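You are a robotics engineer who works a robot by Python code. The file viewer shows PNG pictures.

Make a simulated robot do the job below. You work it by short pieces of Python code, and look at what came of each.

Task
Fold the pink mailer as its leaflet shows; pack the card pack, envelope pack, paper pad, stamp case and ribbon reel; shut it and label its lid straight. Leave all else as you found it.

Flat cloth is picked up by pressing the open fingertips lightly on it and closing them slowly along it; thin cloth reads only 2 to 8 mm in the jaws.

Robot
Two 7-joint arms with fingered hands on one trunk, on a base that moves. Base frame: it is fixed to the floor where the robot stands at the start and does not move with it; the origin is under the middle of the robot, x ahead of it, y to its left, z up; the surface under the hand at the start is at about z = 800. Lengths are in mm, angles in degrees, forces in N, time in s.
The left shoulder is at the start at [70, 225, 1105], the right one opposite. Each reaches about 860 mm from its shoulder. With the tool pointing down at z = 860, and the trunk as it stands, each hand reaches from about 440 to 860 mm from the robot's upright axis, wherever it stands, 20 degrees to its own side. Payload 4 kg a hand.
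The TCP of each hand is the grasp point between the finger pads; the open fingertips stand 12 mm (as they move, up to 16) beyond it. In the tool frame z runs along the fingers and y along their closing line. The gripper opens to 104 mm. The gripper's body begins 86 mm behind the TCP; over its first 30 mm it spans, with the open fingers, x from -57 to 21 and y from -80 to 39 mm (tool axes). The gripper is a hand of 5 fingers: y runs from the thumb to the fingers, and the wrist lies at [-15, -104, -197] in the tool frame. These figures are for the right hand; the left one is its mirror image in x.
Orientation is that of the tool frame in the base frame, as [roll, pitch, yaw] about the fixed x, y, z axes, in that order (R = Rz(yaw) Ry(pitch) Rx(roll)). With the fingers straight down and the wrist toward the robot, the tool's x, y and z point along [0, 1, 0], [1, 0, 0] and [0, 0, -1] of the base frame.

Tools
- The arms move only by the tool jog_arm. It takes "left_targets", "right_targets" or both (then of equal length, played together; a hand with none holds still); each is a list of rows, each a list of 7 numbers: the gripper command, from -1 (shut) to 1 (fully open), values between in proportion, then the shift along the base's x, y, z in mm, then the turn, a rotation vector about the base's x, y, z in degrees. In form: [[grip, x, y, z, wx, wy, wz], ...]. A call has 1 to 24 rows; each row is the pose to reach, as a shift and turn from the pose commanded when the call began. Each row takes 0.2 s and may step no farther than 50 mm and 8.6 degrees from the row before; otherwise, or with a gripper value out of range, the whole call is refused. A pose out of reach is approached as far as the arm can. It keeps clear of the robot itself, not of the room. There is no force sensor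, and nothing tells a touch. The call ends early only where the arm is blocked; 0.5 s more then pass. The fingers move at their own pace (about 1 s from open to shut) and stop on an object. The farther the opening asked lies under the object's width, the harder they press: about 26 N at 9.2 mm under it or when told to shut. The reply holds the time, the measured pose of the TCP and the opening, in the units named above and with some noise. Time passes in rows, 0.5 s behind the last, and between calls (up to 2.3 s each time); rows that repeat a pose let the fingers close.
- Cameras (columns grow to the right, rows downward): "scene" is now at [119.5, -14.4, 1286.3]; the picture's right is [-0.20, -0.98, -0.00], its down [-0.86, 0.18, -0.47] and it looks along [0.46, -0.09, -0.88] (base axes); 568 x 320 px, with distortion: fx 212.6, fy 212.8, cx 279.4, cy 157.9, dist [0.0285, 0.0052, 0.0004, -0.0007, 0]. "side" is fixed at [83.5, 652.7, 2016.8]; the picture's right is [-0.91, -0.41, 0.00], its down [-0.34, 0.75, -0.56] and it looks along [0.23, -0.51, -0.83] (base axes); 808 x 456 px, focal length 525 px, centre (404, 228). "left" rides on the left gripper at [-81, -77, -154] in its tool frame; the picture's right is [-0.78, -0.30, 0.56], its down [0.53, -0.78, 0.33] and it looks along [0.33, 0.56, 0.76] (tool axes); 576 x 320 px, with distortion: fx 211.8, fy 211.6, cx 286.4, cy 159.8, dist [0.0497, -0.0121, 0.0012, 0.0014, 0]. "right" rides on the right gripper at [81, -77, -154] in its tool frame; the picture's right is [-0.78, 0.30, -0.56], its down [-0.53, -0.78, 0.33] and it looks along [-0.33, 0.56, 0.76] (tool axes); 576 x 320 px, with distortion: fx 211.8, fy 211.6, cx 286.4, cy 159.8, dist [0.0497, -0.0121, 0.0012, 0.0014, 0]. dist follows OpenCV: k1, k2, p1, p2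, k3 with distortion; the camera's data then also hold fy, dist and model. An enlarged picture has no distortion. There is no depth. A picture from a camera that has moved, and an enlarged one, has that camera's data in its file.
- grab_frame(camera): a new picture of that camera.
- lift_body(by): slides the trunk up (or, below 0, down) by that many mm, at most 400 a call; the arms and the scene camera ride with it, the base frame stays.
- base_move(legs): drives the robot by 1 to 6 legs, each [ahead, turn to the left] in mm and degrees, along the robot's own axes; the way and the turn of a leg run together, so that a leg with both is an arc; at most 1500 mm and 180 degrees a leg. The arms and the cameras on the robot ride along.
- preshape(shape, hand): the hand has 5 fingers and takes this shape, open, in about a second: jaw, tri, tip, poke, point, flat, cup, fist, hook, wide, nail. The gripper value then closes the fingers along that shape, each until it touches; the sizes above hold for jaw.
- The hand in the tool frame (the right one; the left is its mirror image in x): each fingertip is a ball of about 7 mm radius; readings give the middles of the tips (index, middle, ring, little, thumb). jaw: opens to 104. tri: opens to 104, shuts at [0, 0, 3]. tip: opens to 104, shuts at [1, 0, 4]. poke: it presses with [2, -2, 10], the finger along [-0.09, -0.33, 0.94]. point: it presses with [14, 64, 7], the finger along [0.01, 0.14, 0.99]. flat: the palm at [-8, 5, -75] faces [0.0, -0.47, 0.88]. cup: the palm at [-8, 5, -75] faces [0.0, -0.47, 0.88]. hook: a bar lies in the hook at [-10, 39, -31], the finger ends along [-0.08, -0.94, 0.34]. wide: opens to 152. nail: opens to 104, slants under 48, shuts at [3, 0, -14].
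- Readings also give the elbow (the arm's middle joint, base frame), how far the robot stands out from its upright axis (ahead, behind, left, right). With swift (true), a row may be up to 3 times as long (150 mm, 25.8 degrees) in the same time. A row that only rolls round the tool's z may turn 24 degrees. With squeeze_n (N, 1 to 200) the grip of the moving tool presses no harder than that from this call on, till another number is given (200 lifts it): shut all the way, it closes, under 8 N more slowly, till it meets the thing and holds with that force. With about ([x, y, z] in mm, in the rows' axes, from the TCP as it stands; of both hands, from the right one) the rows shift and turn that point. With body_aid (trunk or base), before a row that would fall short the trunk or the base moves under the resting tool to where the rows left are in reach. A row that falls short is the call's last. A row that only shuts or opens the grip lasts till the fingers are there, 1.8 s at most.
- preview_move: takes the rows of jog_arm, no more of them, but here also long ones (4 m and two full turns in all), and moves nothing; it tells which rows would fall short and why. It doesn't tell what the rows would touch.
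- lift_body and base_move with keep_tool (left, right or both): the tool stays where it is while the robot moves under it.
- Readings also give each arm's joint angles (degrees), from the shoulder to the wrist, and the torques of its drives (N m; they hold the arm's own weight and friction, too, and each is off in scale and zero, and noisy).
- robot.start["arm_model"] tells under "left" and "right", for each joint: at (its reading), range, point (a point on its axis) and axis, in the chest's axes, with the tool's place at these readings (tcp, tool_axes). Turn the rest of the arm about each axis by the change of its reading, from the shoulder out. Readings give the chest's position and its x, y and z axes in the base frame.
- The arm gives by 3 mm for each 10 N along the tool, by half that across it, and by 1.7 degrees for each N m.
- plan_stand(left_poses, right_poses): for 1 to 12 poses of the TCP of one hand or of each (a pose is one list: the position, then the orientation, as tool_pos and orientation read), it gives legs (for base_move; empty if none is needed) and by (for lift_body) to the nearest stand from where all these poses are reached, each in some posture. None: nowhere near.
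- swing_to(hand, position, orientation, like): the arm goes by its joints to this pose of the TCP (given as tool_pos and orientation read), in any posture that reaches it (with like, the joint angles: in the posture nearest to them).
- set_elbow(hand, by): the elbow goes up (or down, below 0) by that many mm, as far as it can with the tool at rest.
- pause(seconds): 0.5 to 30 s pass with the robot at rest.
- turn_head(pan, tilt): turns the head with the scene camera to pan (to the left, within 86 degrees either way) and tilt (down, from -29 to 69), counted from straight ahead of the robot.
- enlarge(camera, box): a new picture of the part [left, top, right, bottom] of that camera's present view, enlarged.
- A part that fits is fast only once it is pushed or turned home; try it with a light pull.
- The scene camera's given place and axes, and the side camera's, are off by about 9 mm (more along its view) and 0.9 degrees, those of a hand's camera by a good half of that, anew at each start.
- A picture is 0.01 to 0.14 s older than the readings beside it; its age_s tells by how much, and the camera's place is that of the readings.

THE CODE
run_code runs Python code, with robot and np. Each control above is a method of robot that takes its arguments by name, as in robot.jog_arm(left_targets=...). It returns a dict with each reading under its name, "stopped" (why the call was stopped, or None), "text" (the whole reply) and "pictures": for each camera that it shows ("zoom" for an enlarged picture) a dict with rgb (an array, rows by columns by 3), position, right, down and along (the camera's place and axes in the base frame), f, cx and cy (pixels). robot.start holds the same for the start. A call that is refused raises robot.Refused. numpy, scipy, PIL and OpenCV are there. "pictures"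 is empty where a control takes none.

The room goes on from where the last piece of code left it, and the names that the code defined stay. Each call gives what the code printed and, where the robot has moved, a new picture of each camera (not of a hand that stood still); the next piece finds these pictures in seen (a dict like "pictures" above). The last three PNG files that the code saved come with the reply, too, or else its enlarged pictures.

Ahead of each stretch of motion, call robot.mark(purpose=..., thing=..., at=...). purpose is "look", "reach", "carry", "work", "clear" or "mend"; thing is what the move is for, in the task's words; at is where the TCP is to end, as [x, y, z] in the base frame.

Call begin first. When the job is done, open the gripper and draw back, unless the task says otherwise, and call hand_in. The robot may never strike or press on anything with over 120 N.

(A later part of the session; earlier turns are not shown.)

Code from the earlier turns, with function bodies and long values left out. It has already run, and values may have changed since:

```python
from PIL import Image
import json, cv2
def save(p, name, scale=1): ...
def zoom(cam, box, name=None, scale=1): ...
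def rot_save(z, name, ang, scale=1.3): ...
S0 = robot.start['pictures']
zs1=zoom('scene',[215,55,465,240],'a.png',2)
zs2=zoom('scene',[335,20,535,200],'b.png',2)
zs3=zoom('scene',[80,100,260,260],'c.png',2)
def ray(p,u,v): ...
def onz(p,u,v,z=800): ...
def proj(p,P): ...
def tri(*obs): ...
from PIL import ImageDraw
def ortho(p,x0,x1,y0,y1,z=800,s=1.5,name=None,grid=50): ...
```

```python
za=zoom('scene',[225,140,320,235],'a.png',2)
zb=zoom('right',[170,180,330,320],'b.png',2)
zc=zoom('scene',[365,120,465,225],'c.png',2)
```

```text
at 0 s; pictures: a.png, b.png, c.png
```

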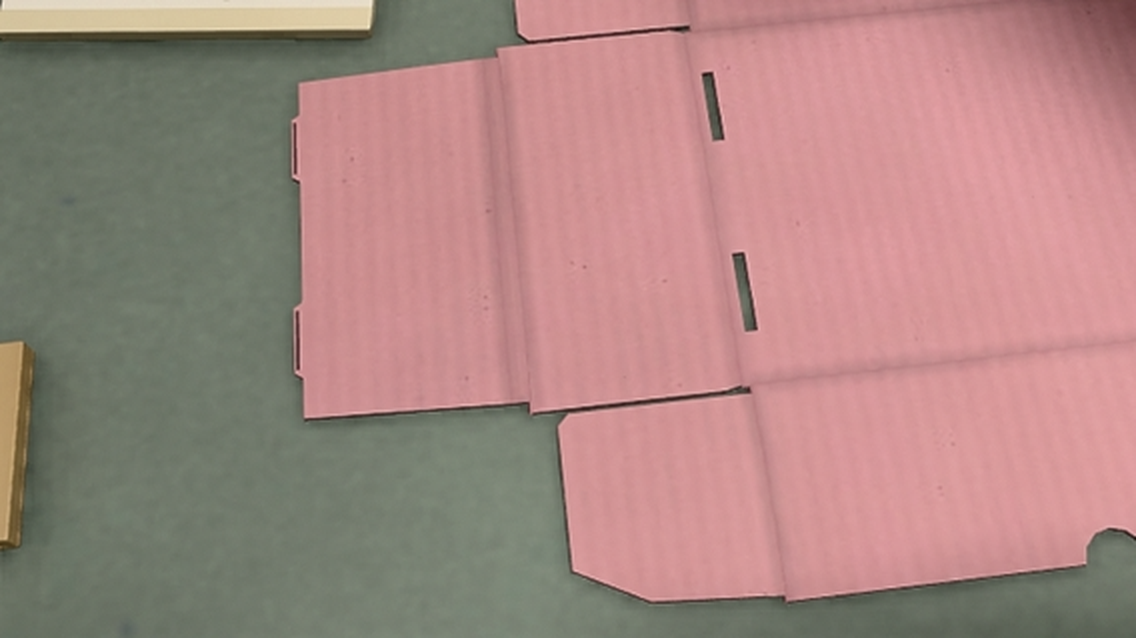

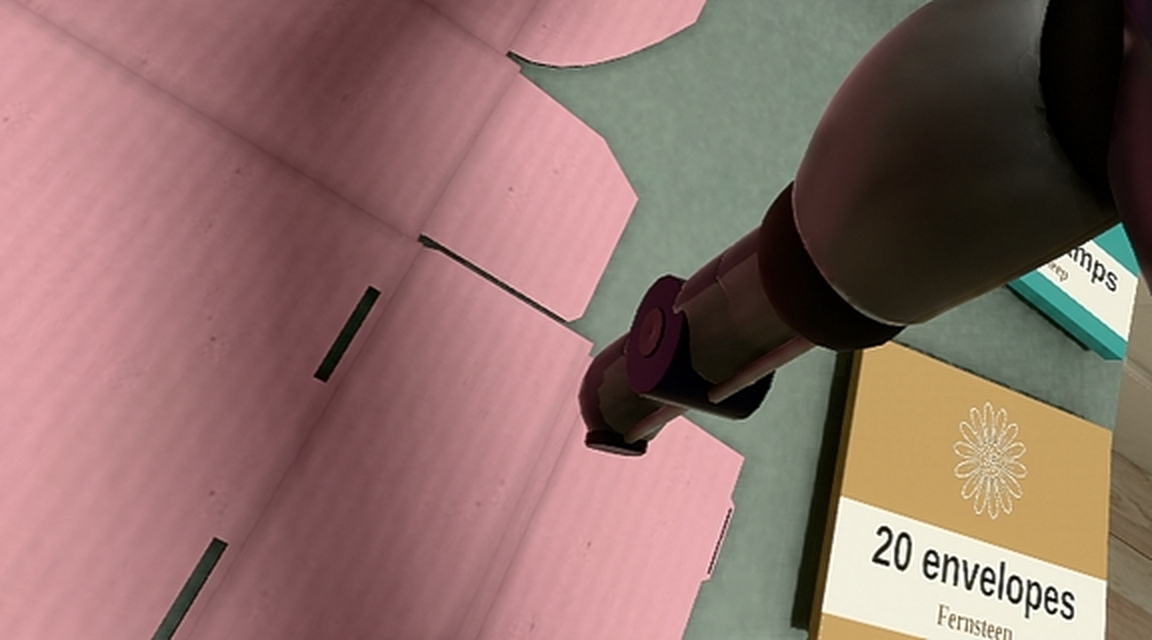

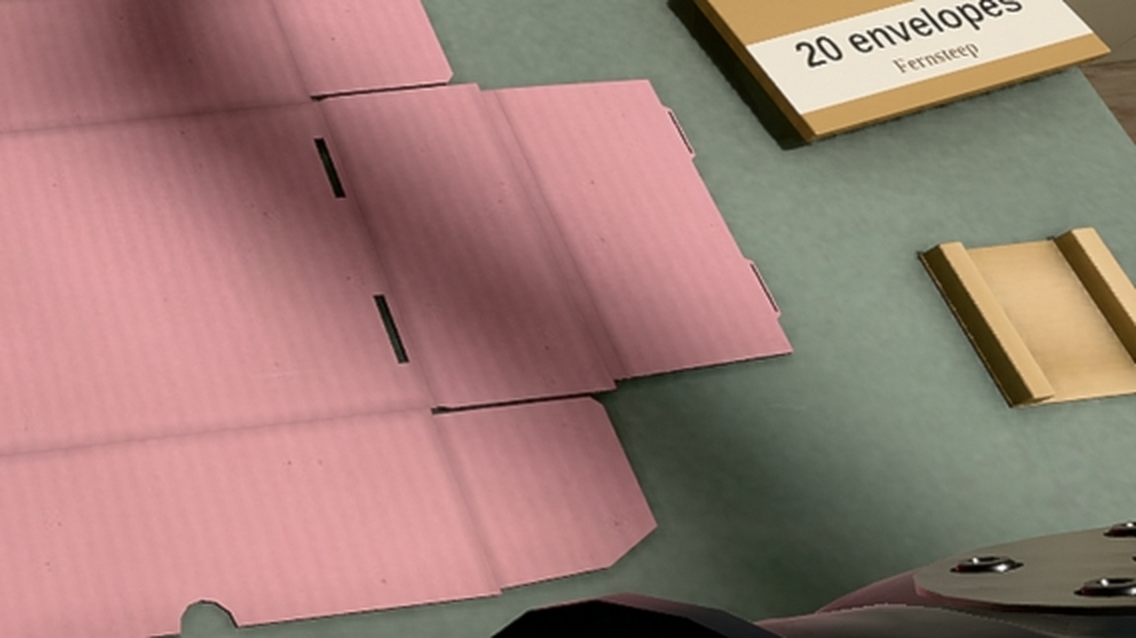

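```python
def base_pic(cam):
    return robot.grab_frame(camera=cam)['pictures'][cam]
def tiles(cam, pts, w=110, bp=None):
    bp = bp or base_pic(cam); H,W=bp['rgb'].shape[:2]
    uv=proj(bp,np.array(pts)); u0,v0=np.clip(uv.min(0),0,[W,H]); u1,v1=np.clip(uv.max(0),0,[W,H])
    h=w*H/W; out=[]
    nu=max(1,int(np.ceil((u1-u0)/(w*0.9)))); nv=max(1,int(np.ceil((v1-v0)/(h*0.9))))
    for i in range(nu):
        for j in range(nv):
            cu=u0+(i+.5)*(u1-u0)/nu; cv=v0+(j+.5)*(v1-v0)/nv
            cu=np.clip(cu,w/2,W-w/2); cv=np.clip(cv,h/2,H-h/2)
            out.append(zoom(cam,[int(cu-w/2),int(cv-h/2),int(cu+w/2),int(cv+h/2)]))
    return out
def mosaic(ts,x0,x1,y0,y1,z=802,s=2.0):
    xs=x1-np.arange(int((x1-x0)*s))/s; ys=y1-np.arange(int((y1-y0)*s))/s
    X,Y=np.meshgrid(xs,ys,indexing='ij'); P=np.stack([X,Y,np.full_like(X,z)],-1)
    acc=np.zeros(X.shape+(3,)); ws=np.zeros(X.shape)
    for p in ts:
        uv=proj(p,P).astype(np.float32); H,W=p['rgb'].shape[:2]
        w=np.clip(np.minimum(np.minimum(uv[...,0],W-1-uv[...,0]),np.minimum(uv[...,1],H-1-uv[...,1])),0,30)
        w=w*(((P-p['position'])@p['along'])>0)
        acc+=cv2.remap(p['rgb'],uv[...,0],uv[...,1],cv2.INTER_CUBIC)*w[...,None]; ws+=w
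    return (acc/np.maximum(ws,1e-6)[...,None]).astype(np.uint8)
def gridsave(im,x1,y1,s,name,grid=50):
    I=Image.fromarray(im); D=ImageDraw.Draw(I,'RGBA'); x0=x1-im.shape[0]/s; y0=y1-im.shape[1]/s
    if grid:
        for x in range(int(np.ceil(x0/grid)*grid),int(x1)+1,grid): D.line([(0,(x1-x)*s),(I.width,(x1-x)*s)],fill=(0,255,255,50)); D.text((2,(x1-x)*s),str(x),fill=(255,255,0))
        for y in range(int(np.ceil(y0/grid)*grid),int(y1)+1,grid): D.line([((y1-y)*s,0),((y1-y)*s,I.height)],fill=(0,255,255,50)); D.text(((y1-y)*s+2,2),str(y),fill=(255,255,0))
    I.save(name)
box4=[[140,90,800],[140,-510,800],[720,90,800],[720,-510,800]]
T0={}
T0['scene']=tiles('scene',box4,w=110,bp=S0['scene'])
T0['side']=tiles('side',box4,w=135,bp=S0['side'])
T0['right']=tiles('right',[[250,-60,800],[330,-510,800],[720,-60,800],[720,-510,800]],w=150,bp=S0['right'])
M0={}
for k,n in zip(T0,'abc'):
    print(k,len(T0[k])); M0[k]=mosaic(T0[k],140,720,-510,90); gridsave(M0[k],720,90,2,n+'.png',0)
```

```text
scene 15
side 12
right 12
at 0 s; pictures: a.png, b.png, c.png
```

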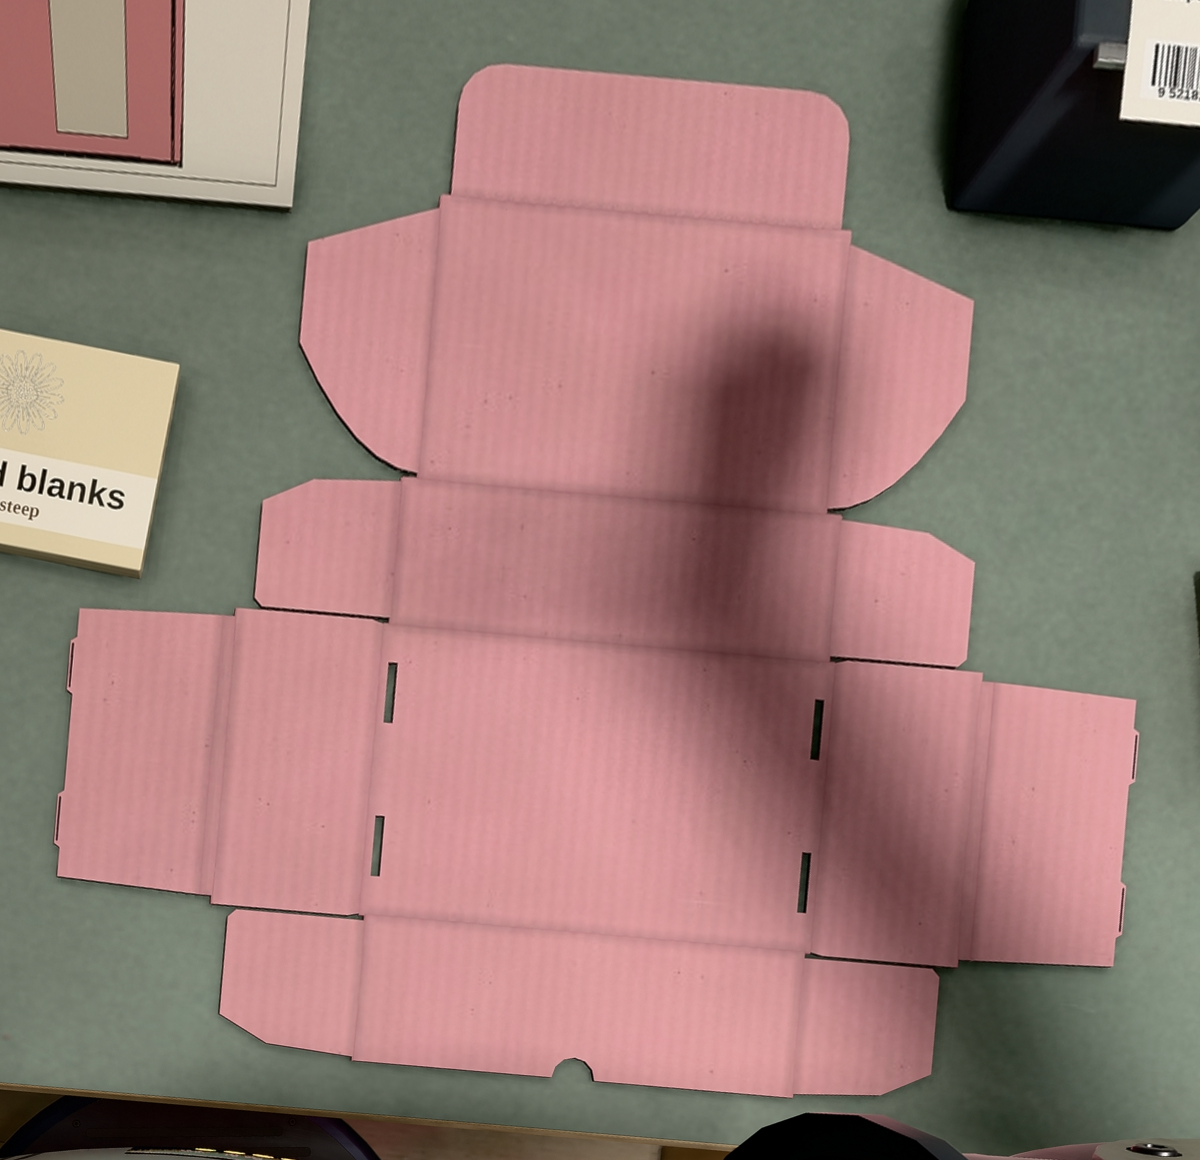

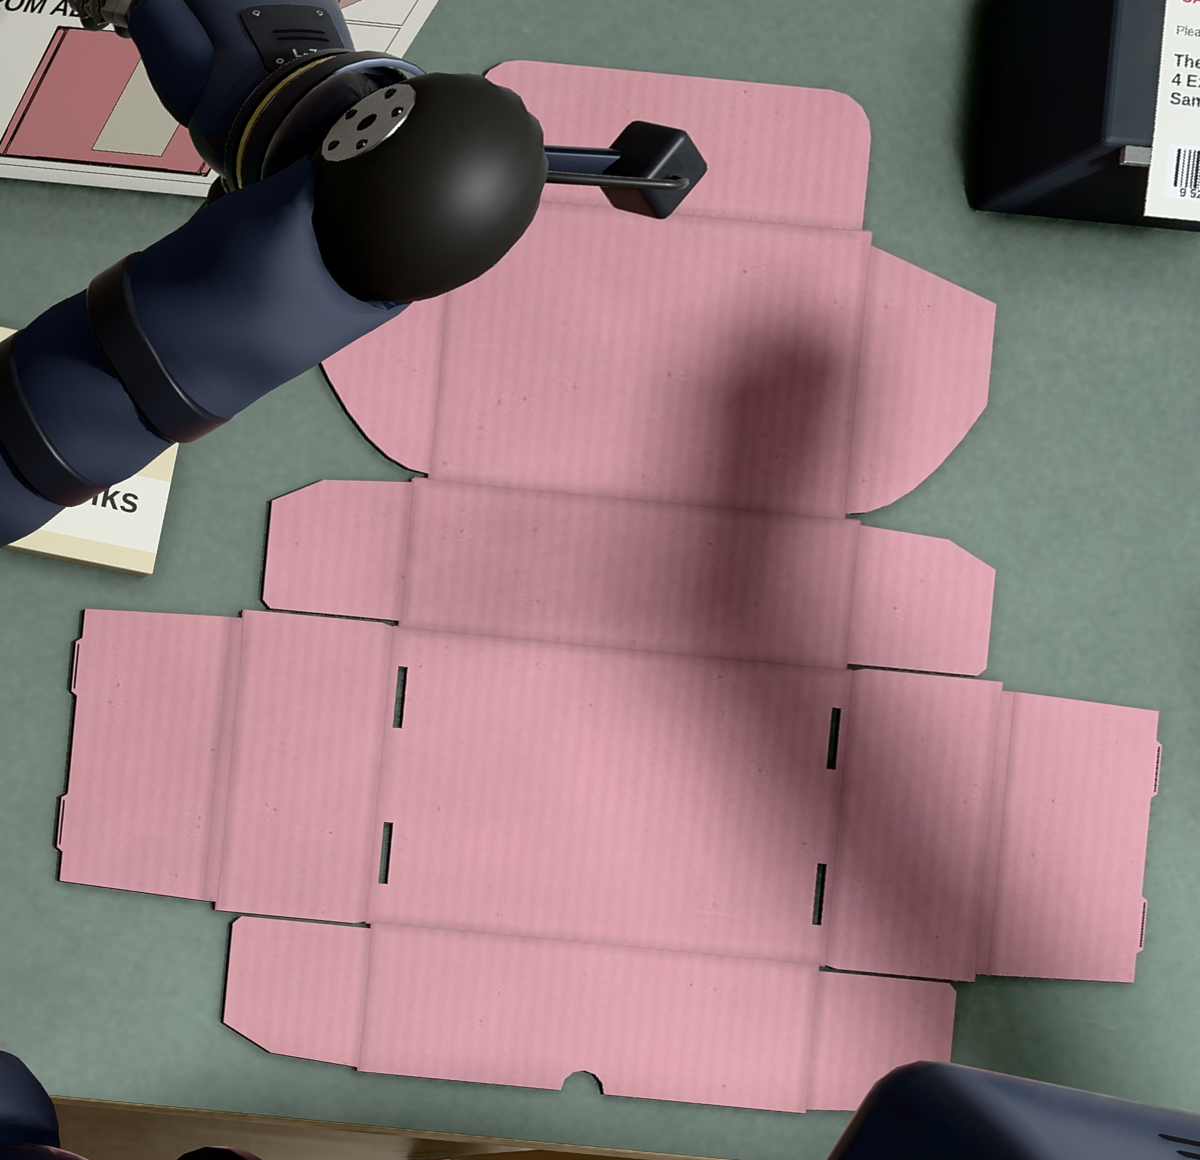

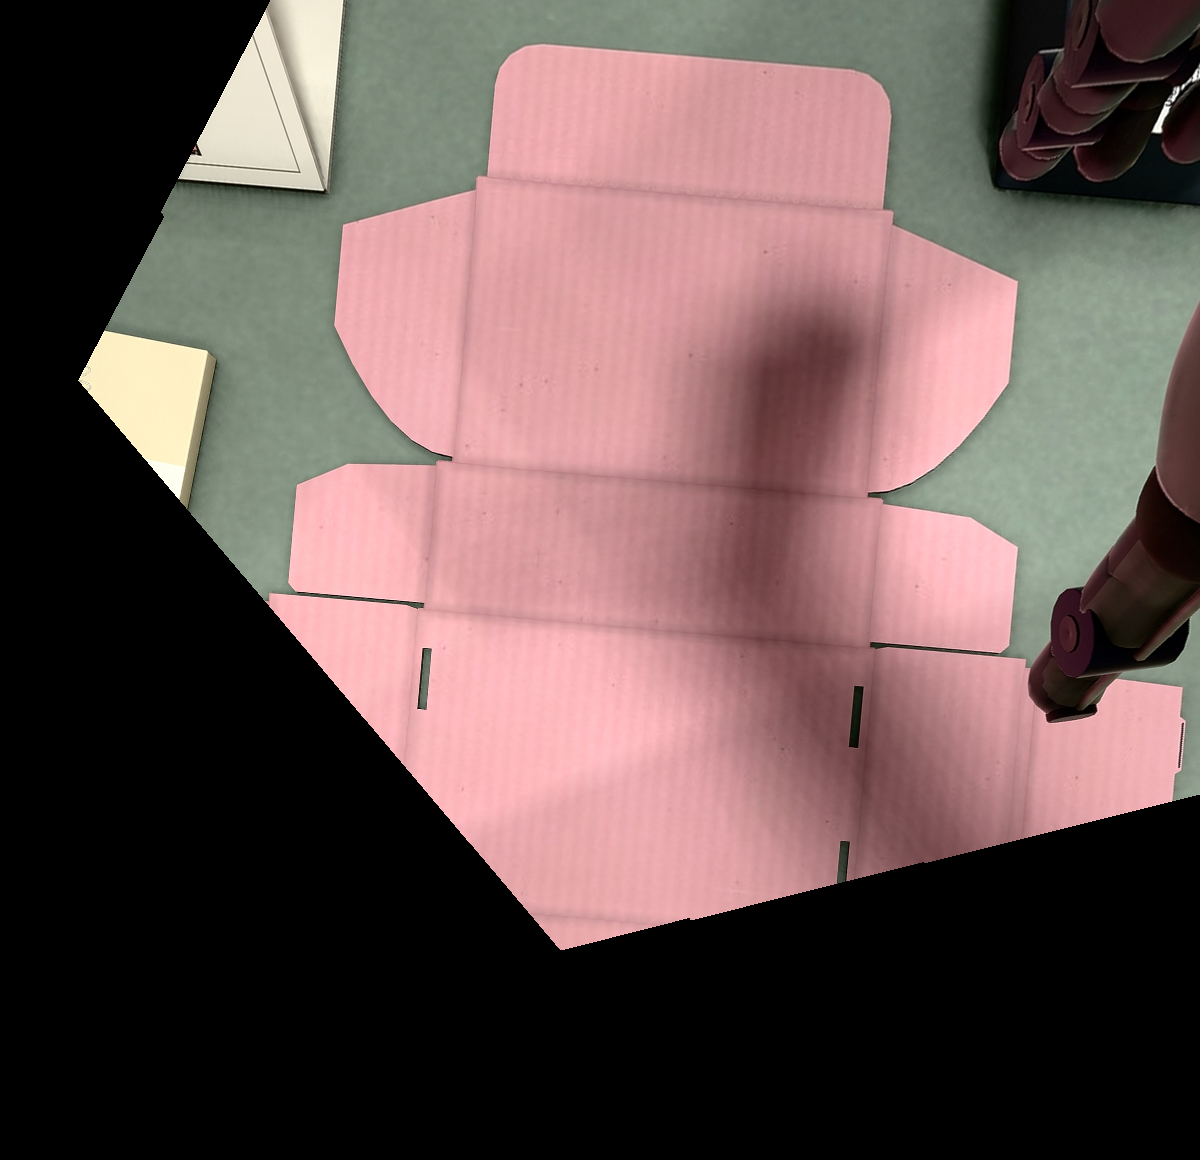

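```python
from scipy.spatial.transform import Rotation as Rot
def Rof(e): return Rot.from_euler('xyz',e,degrees=True).as_matrix()
def eul(R): return Rot.from_matrix(R).as_euler('xyz',degrees=True)
def rv(v): return Rot.from_rotvec(np.radians(v)).as_matrix()
def tips(st,h): return np.array(st[h+'_tool_pos'])+np.array(st[h+'_fingertips'])@Rof(st[h+'_orientation']).T
st0=robot.start
def zoom_at(cam,P,w,bp):
    H,W=bp['rgb'].shape[:2]; u,v=proj(bp,P); h=w*H/W
    u=np.clip(u,w/2,W-w/2); v=np.clip(v,h/2,H-h/2)
    return zoom(cam,[int(u-w/2),int(v-h/2),int(u+w/2),int(v+h/2)])
def draw_tips(z,pts,r=7,sc=1):
    I=Image.fromarray(z['rgb']).resize((int(z['rgb'].shape[1]*sc),int(z['rgb'].shape[0]*sc)),Image.LANCZOS); D=ImageDraw.Draw(I)
    for P in pts:
        u,v=(proj(z,P)+.5)*sc; rr=r*z['f']*sc/((P-z['position'])@z['along'])
        D.ellipse([u-rr,v-rr,u+rr,v+rr],outline=(0,255,0)); D.point([u,v],fill=(0,255,0))
    return I
def sheet(ims,cols,name):
    w=max(i.width for i in ims); h=max(i.height for i in ims); rows=-(-len(ims)//cols)
    S=Image.new('RGB',(w*cols,h*rows))
    for k,i in enumerate(ims): S.paste(i,((k%cols)*w,(k//cols)*h))
    S.save(name)
TL,TR=tips(st0,'left'),tips(st0,'right')
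FZ={}
for cam,w in (('scene',95),('side',70)):
    ims=[]
    for nm,P,al in (('Lt',TL[4],TL),('Li',TL[0],TL),('Rt',TR[4],TR),('Ri',TR[0],TR)):
        z=zoom_at(cam,P,w,S0[cam]); FZ[cam,nm]=z; ims.append(draw_tips(z,al,sc=600/z['rgb'].shape[1]))
    sheet(ims,2,'a.png' if cam=='scene' else 'b.png')
ims=[]
for cam,nm,P,al in (('left','Lt',TL[4],TL),('left','Li',TL[0],TL),('right','Rt',TR[4],TR),('right','Ri',TR[0],TR)):
    z=zoom_at(cam,P,110,S0[cam]); FZ[cam,nm]=z; ims.append(draw_tips(z,al,sc=600/z['rgb'].shape[1]))
sheet(ims,2,'c.png')
```

```text
at 0 s; pictures: a.png, b.png, c.png
```

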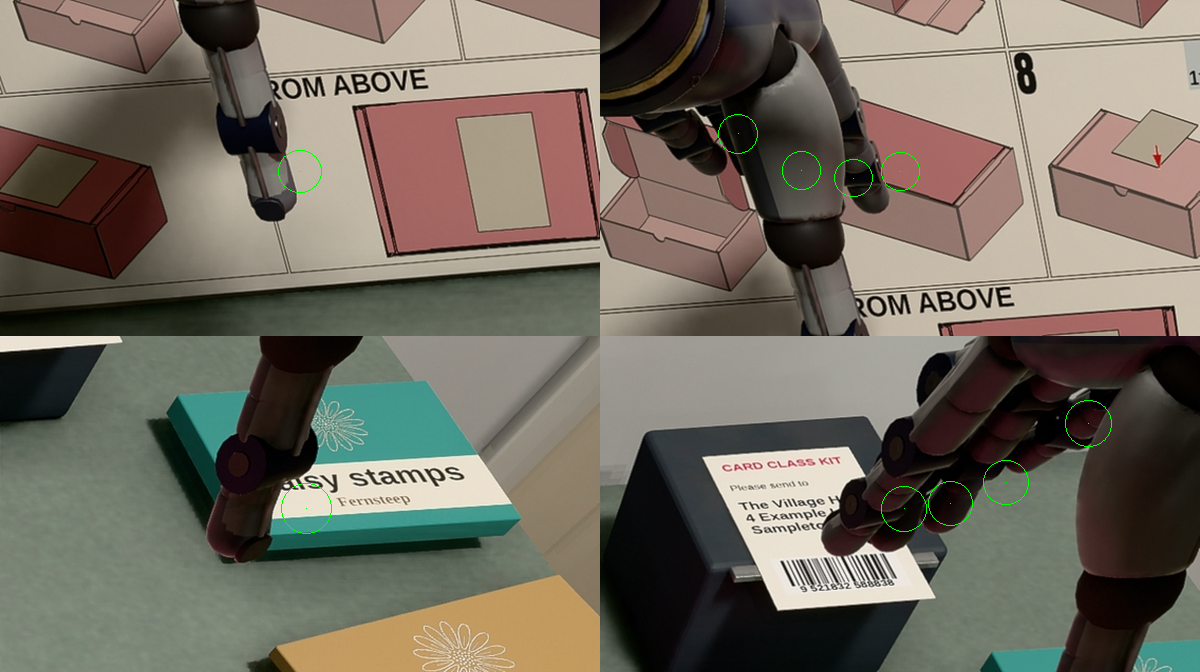

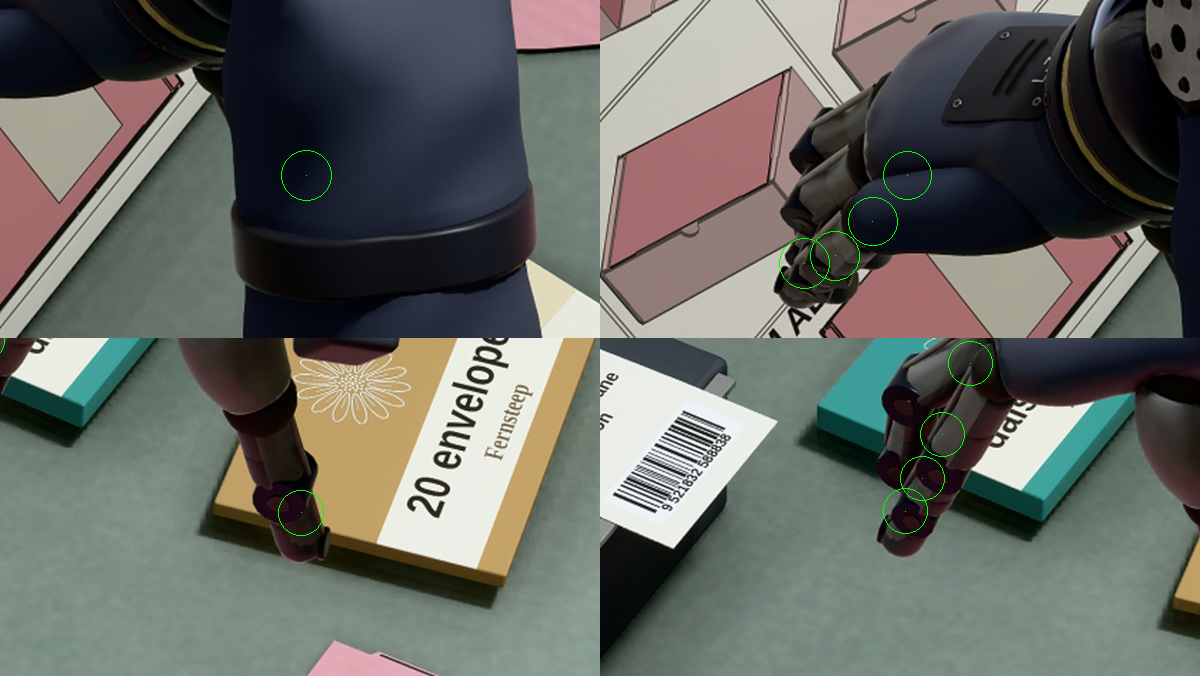

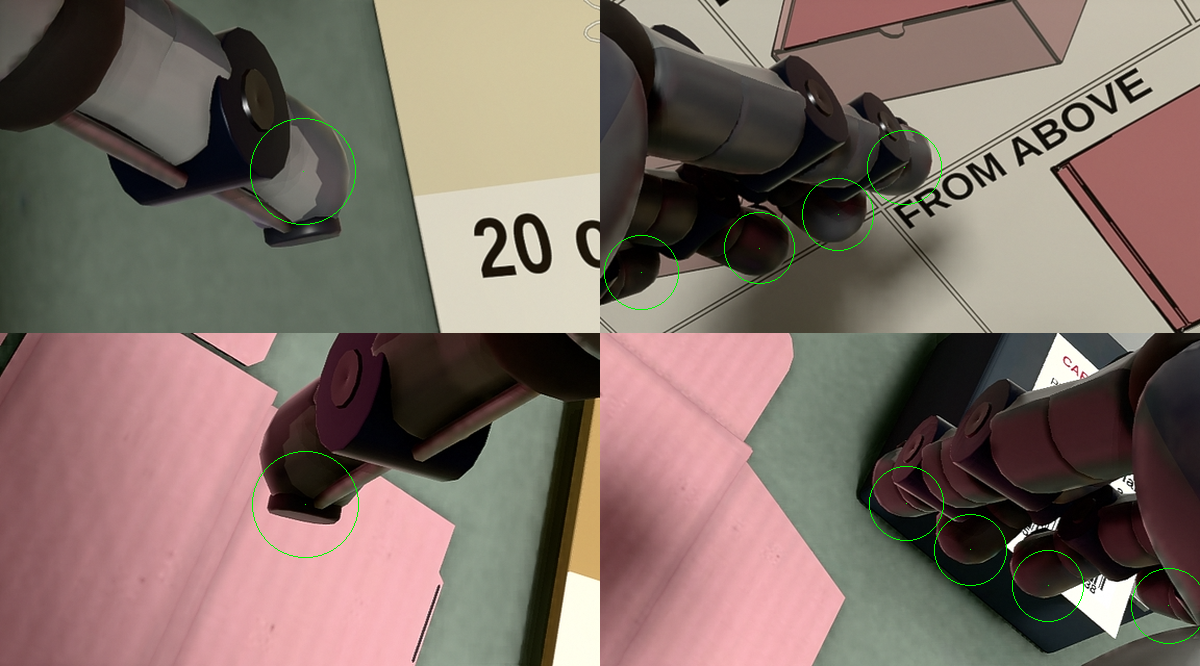

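```python
T0['left']=tiles('left',[[440,60,800],[440,-120,800],[720,-60,800],[720,-260,800]],w=150,bp=S0['left'])
M0['left']=mosaic(T0['left'],140,720,-510,90); gridsave(M0['left'][:700,:900],720,90,2,'a.png',0)
```

```text
at 0 s; pictures: a.png
```

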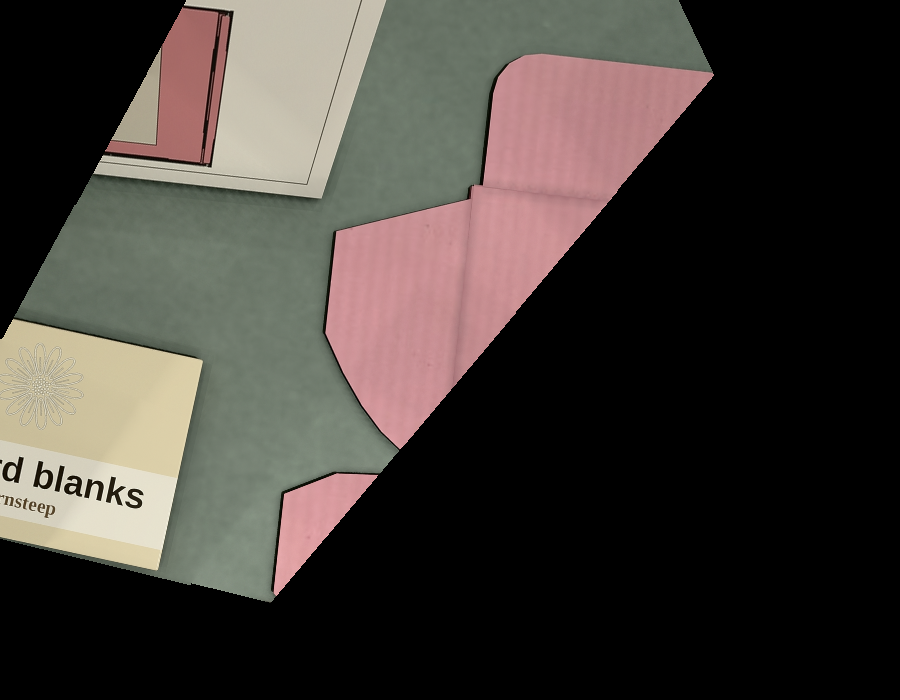

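```python
from scipy.optimize import least_squares
F={ # mosaic px : scene, side, right, left
'lidTL':dict(scene=(441,195),right=(478,177),left=(472,185)),
'lidTR':dict(scene=(851,231),side=(872,232),right=(893,211)),
'dLa':dict(scene=(309,241),right=(343,225),left=(336,231)),
'dLb':dict(scene=(300,342),right=(335,325),left=(326,332)),
'dRa':dict(scene=(974,300),side=(996,304),right=(1018,281)),
'dRb':dict(scene=(965,401),side=(987,405),right=(1009,382)),
'beLa':dict(scene=(263,500),side=(272,500),right=(297,485),left=(284,493)),
'beLb':dict(scene=(314,480),side=(323,480),right=(348,464),left=(335,473)),
'beRa':dict(scene=(974,562),side=(995,570),right=(1018,547)),
'beRb':dict(scene=(929,533),side=(949,540),right=(972,517)),
'oLb':dict(scene=(236,608),side=(243,610),right=(270,593)),
'oRb':dict(scene=(983,673),side=(1003,682),right=(1026,659)),
'iRb':dict(scene=(1136,700),side=(1159,711),right=(1182,687)),
'iRf':dict(scene=(1113,966),side=(1134,982)),
'iLb':dict(scene=(80,608),side=(85,609)),
'iLf':dict(scene=(58,876),side=(61,880)),
'oLf':dict(scene=(212,903),side=(217,909)),
'oRf':dict(scene=(957,967),side=(975,981)),
'feLa':dict(scene=(220,1013),side=(224,1022)),
'fL':dict(scene=(352,1059),side=(358,1070)),
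'fR':dict(scene=(793,1097),side=(805,1113)),
'sLb':dict(scene=(391,692),side=(400,697),right=(425,678.5)),
'sLf':dict(scene=(377.5,846),side=(385.5,852.5)),
'sRb':dict(scene=(817.5,729.5),side=(833.5,738.5),right=(856.5,716.5)),
'sRf':dict(scene=(804.5,882.5),side=(819.5,894)),
}
def nd(p,P):
    d=np.asarray(P,float)-p['position']; return np.array([d@p['right'],d@p['down']])/(d@p['along'])
def camR(p):
    R=np.array([p['right'],p['down'],p['along']],float).T; U,_,Vt=np.linalg.svd(R); return U@Vt
CAL={k:np.zeros(6) for k in ('scene','side','left','right')}
def corr(p,cam,c=None):
    c=CAL[cam] if c is None else c
    R=camR(p); R2=R@rv(c[3:]); q=dict(p); q['position']=np.array(p['position'])+R@c[:3]
    q['right'],q['down'],q['along']=R2.T; return q
OBS=[] # (cam, pic, nxy, name or xyz, sigma_mm)
for n,d in F.items():
    for cam,(u,v) in d.items():
        OBS.append((cam,S0[cam],nd(S0[cam],[720-v/2,90-u/2,802]),n,0.5))
def addtip(cam,key,u,v,P,sig=1.2):
    z=FZ[cam,key]; sc=600/z['rgb'].shape[1]; uu,vv=u/sc-.5,v/sc-.5
    OBS.append((cam,z,np.array([(uu-z['cx'])/z['f'],(vv-z['cy'])/z['f']]),np.array(P),sig))
addtip('scene','Lt',272,195,TL[4]); addtip('scene','Li',268,193,TL[0]); addtip('scene','Rt',234,198,TR[4]); addtip('scene','Ri',245,198,TR[0]); addtip('scene','Ri',288,195,TR[1])
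addtip('side','Rt',299,200,TR[4]); addtip('side','Ri',301,197,TR[0])
addtip('left','Lt',303,168,TL[4]); addtip('left','Li',300,162,TL[0]); addtip('left','Li',235,211,TL[1]); addtip('left','Li',157,245,TL[2])
addtip('right','Rt',310,122,TR[4]); addtip('right','Ri',305,151,TR[0]); addtip('right','Ri',367,198,TR[1]); addtip('right','Ri',444,234,TR[2])
cams=['scene','side','left','right']; names=list(F)
def solveBA(OBS,names,P0,zprior=(802,6)):
    def res(x):
        out=[]; C={c:x[6*i:6*i+6] for i,c in enumerate(cams)}; z=x[24]; PP=x[25:].reshape(-1,2)
        for cam,p,nxy,n,sig in OBS:
            P=np.r_[PP[names.index(n)],z] if isinstance(n,str) else n
            q=corr(p,cam,C[cam]); dist=(P-q['position'])@q['along']
            out+=list((nd(q,P)-nxy)*dist/sig)
        for c in cams:
            s=(6,6,9,.6,.6,.6) if c in('scene','side') else (3.5,3.5,5,.35,.35,.35)
            out+=list(C[c]/s)
        out.append((z-zprior[0])/zprior[1]); return np.array(out)
    r=least_squares(res,np.r_[np.zeros(24),802,np.array(P0).ravel()])
    cov=np.linalg.inv(r.jac.T@r.jac); return r,np.sqrt(np.diag(cov))
P0=[[720-F[n]['scene'][1]/2,90-F[n]['scene'][0]/2] for n in names]
r,sd=solveBA(OBS,names,P0)
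np.set_printoptions(precision=2,suppress=True,linewidth=160)
for i,c in enumerate(cams): CAL[c]=r.x[6*i:6*i+6]; print(c,CAL[c],sd[6*i:6*i+6])
print('z',r.x[24],sd[24],'rms',np.sqrt(np.mean(r.fun**2)), 'xy sd',sd[25:27]); print(r.fun[-55:-25])
PB={n:r.x[25+2*i:27+2*i] for i,n in enumerate(names)}
C0=np.mean([PB[k] for k in('sLb','sLf','sRb','sRf')],0)
d=(PB['iLb']+PB['iLf']+PB['oLb']+PB['oLf']-PB['iRb']-PB['iRf']-PB['oRb']-PB['oRf']); yaw0=np.degrees(np.arctan2(-d[0],d[1])); print(C0,yaw0)
R2=rv([0,0,yaw0])[:2,:2]
for n in names: print(n,PB[n],(PB[n]-C0)@R2)
```

```text
scene [ 7.07 -4.43 -9.45 -0.07  0.57  0.32] [1.61 1.16 0.98 0.12 0.13 0.1 ]
side [ 1.17 -0.03  1.99  0.33 -0.01 -0.04] [3.57 2.92 3.93 0.11 0.14 0.11]
left [ 0.06 -1.04 -0.95 -0.35  0.19 -0.43] [1.17 1.1  1.39 0.24 0.26 0.18]
right [ 1.    2.64 -6.91 -0.3  -0.25  0.29] [0.89 0.91 1.02 0.15 0.16 0.11]
z 802.5685005283483 1.5808385797878197 rms 0.3923169532500389 xy sd [1.53 0.65]
[-0.12 -0.15  1.03  0.5   0.57 -0.82  0.02  0.3   0.58 -0.41  0.05  0.21  0.6   0.52 -1.11 -0.12  0.17  0.61 -0.07  0.13 -0.17 -0.05  0.35 -0.42 -0.12  0.26
  0.06 -0.08 -0.21 -0.3 ]
[ 325.51 -224.76] -5.330026672183762
lidTL [ 627.79 -147.6 ] [293.81 104.91]
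lidTR [ 608.6  -356.94] [ 294.14 -105.3 ]
dLa [604.22 -79.54] [264.02 170.48]
dLb [553.58 -74.93] [213.17 170.37]
dRa [ 572.86 -419.61] [ 264.38 -171.02]
dRb [ 521.94 -414.86] [ 213.24 -171.02]
beLa [473.09 -54.98] [131.17 182.76]
beLb [483.37 -80.8 ] [143.81 158.01]
beRa [ 439.23 -418.89] [ 131.26 -182.73]
beRb [ 454.31 -395.83] [ 144.14 -158.36]
oLb [418.39 -40.81] [ 75.39 191.79]
oRb [ 382.76 -422.92] [  75.42 -191.98]
iRb [ 368.3  -501.47] [  68.31 -271.53]
iRf [ 232.29 -488.71] [ -68.29 -271.47]
iLb [418.63  38.71] [ 68.25 270.99]
iLf [282.64  51.09] [-68.31 270.68]
oLf [268.25 -27.21] [-75.36 191.38]
oRf [ 232.58 -408.48] [ -75.46 -191.55]
feLa [211.92 -30.73] [-131.12  182.64]
fL [187.91 -97.94] [-148.78  113.49]
fR [ 166.51 -323.26] [-149.16 -112.84]
sLb [ 374.79 -119.31] [ 39.27 109.57]
sLf [ 296.67 -111.92] [-39.19 109.68]
sRb [ 354.3 -337.5] [  39.14 -109.57]
sRf [ 276.27 -330.33] [ -39.22 -109.68]
at 0 s; pictures: none, as the robot has not moved
```

```python
ZT=800.5
def mosaic_local(ts,C,yaw,x0,x1,y0,y1,z,s):
    xs=x1-np.arange(int((x1-x0)*s))/s; ys=y1-np.arange(int((y1-y0)*s))/s
    X,Y=np.meshgrid(xs,ys,indexing='ij'); P=np.stack([X,Y,np.full_like(X,z)],-1)@rv([0,0,yaw]).T+np.r_[C[:2],0]
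    acc=np.zeros(X.shape+(3,)); ws=np.zeros(X.shape)
    for p in ts:
        uv=proj(p,P).astype(np.float32); H,W=p['rgb'].shape[:2]
        w=np.clip(np.minimum(np.minimum(uv[...,0],W-1-uv[...,0]),np.minimum(uv[...,1],H-1-uv[...,1])),0,30)
        w=w*(((P-p['position'])@p['along'])>0)
        acc+=cv2.remap(p['rgb'],uv[...,0],uv[...,1],cv2.INTER_CUBIC)*w[...,None]; ws+=w
    return (acc/np.maximum(ws,1e-6)[...,None]).astype(np.uint8)
ts=[corr(p,'scene') for p in T0['scene']]
im=mosaic_local(ts,C0,yaw0,-190,160,-20,290,802.6,4); gridsave(im,160,290,4,'a.png',10)
im=mosaic_local(ts,C0,yaw0,140,375,-20,200,802.6,4); gridsave(im,375,200,4,'b.png',10)
g=mosaic_local(ts,C0,yaw0,-60,60,100,290,802.6,4).astype(float).mean((0,2))
from scipy.signal import find_peaks
print([290-i/4 for i in find_peaks(-g,prominence=1.5)[0]])
g=mosaic_local(ts,C0,yaw0,-160,370,30,90,802.6,4).astype(float).mean((1,2))
print([370-i/4 for i in find_peaks(-g,prominence=2)[0]])
```

```text
[np.float64(274.75), np.float64(273.25), np.float64(271.75), np.float64(269.0), np.float64(261.25), np.float64(253.75), np.float64(245.75), np.float64(238.25), np.float64(230.25), np.float64(223.0), np.float64(215.5), np.float64(207.25), np.float64(198.5), np.float64(191.5), np.float64(181.5), np.float64(174.0), np.float64(166.25), np.float64(158.5), np.float64(150.75), np.float64(142.75), np.float64(135.0), np.float64(127.5), np.float64(116.25), np.float64(111.75), np.float64(108.25), np.float64(103.25)]
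[np.float64(364.25), np.float64(293.5), np.float64(148.75), np.float64(94.0), np.float64(74.25), np.float64(-5.75), np.float64(-74.25), np.float64(-148.0), np.float64(-149.5), np.float64(-150.5)]
at 0 s; pictures: a.png, b.png
```

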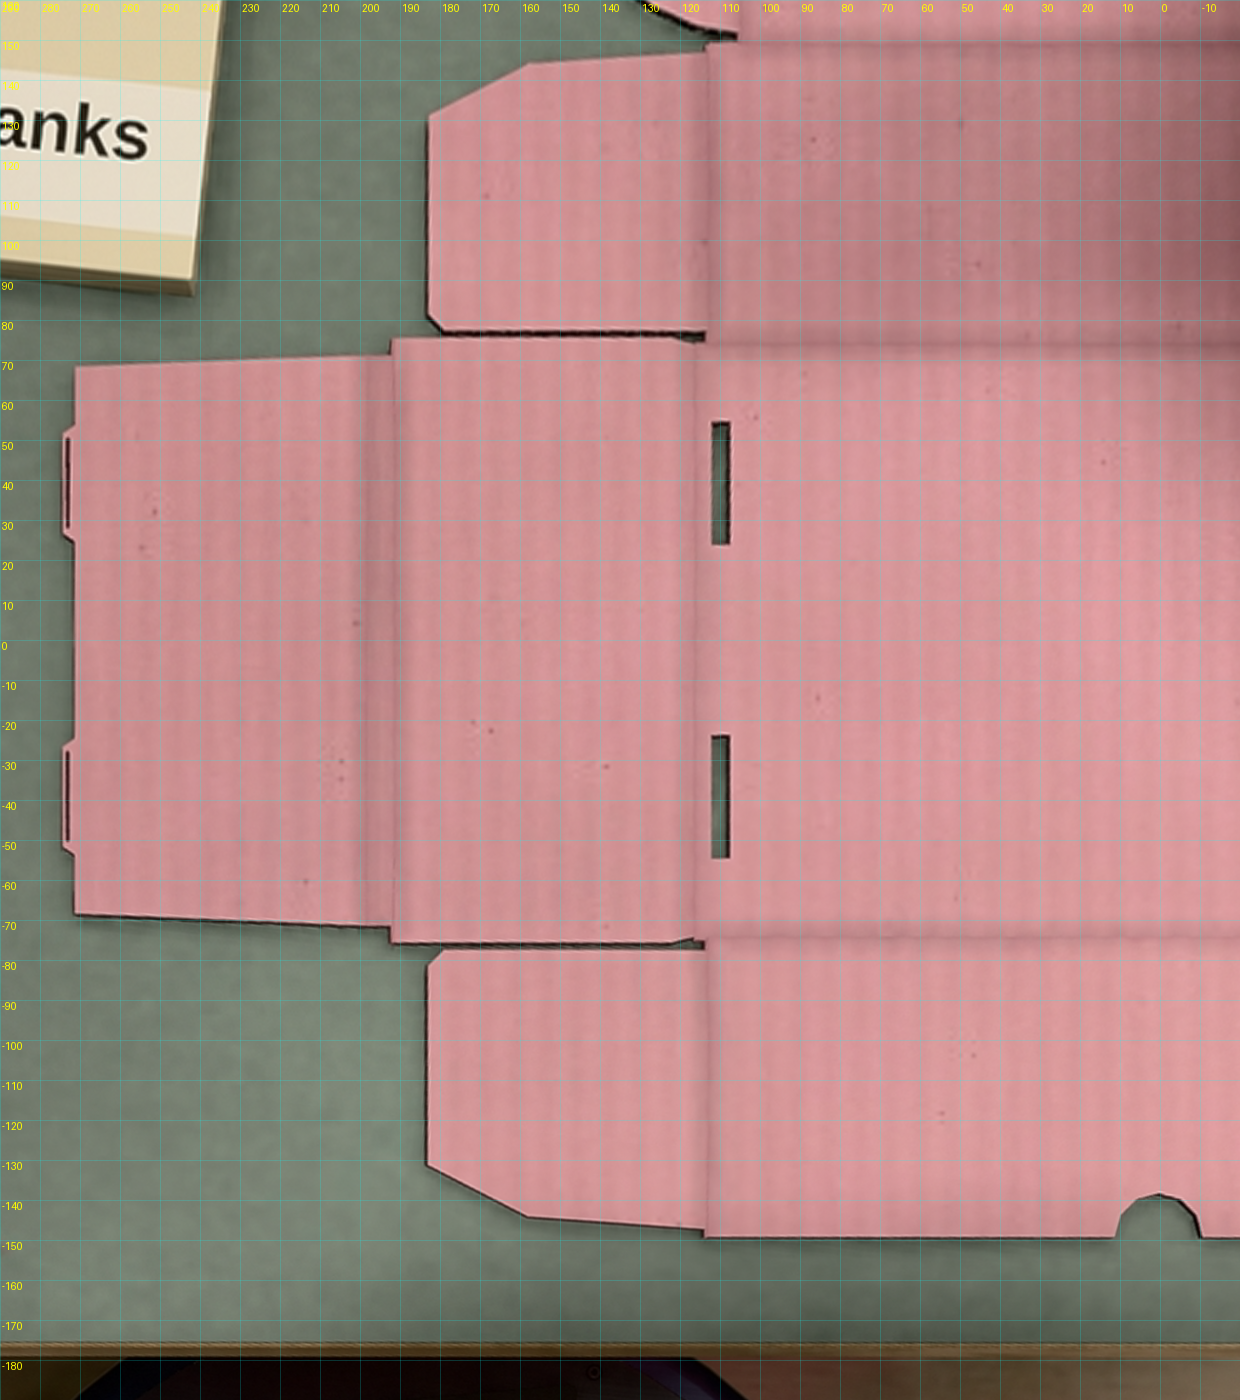

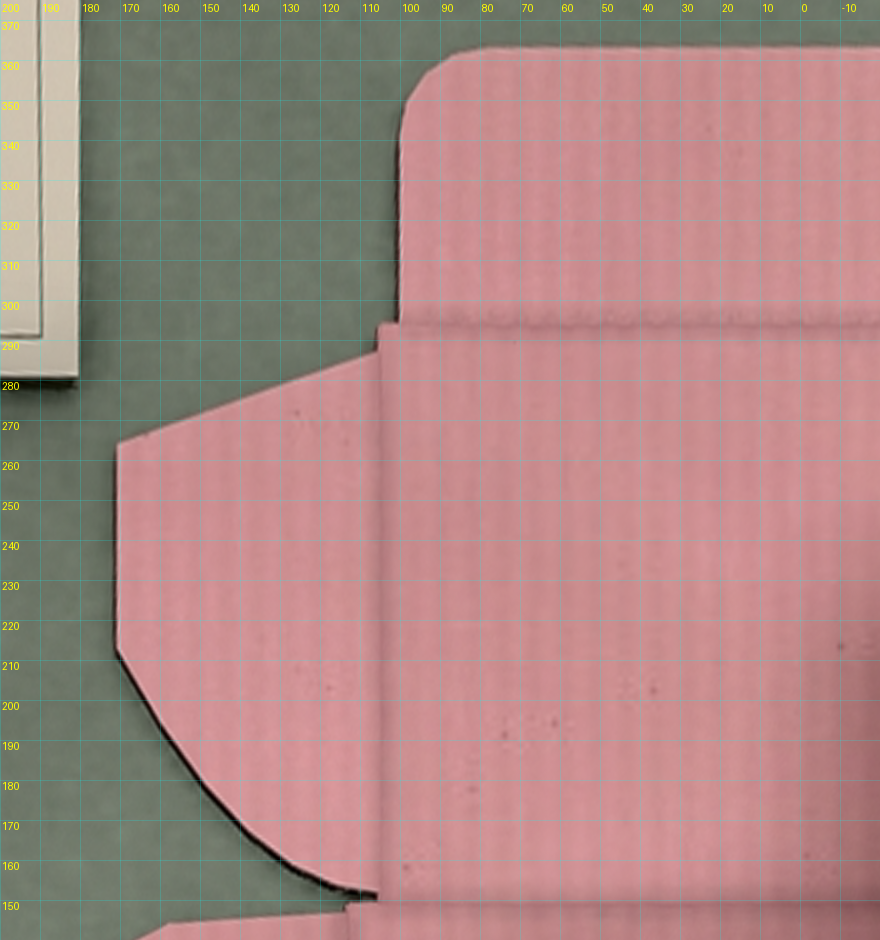

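```python
GZ={}
for nm,P,ws,wd in (('card',[500,65,810],110,110),('pad',[400,250,810],110,110),('reel',[275,305,810],100,80),('env',[390,-610,810],110,100),('stamp',[560,-620,810],110,100),('label',[650,-460,860],100,100)):
    GZ[nm,'scene']=corr(zoom_at('scene',np.array(P,float),ws,S0['scene']),'scene')
    GZ[nm,'side']=corr(zoom_at('side',np.array(P,float),wd,S0['side']),'side')
def im_of(z,w=None):
    I=Image.fromarray(z['rgb']); return I if w is None else I.resize((w,int(round(I.height*w/I.width))),Image.LANCZOS)
for f,(a,b) in zip('abc',(('card','pad'),('reel','env'),('stamp','label'))):
    sheet([im_of(GZ[n,c],808) for n in (a,b) for c in ('scene','side')],2,f+'.png')
```

```text
at 0 s; pictures: a.png, b.png, c.png
```

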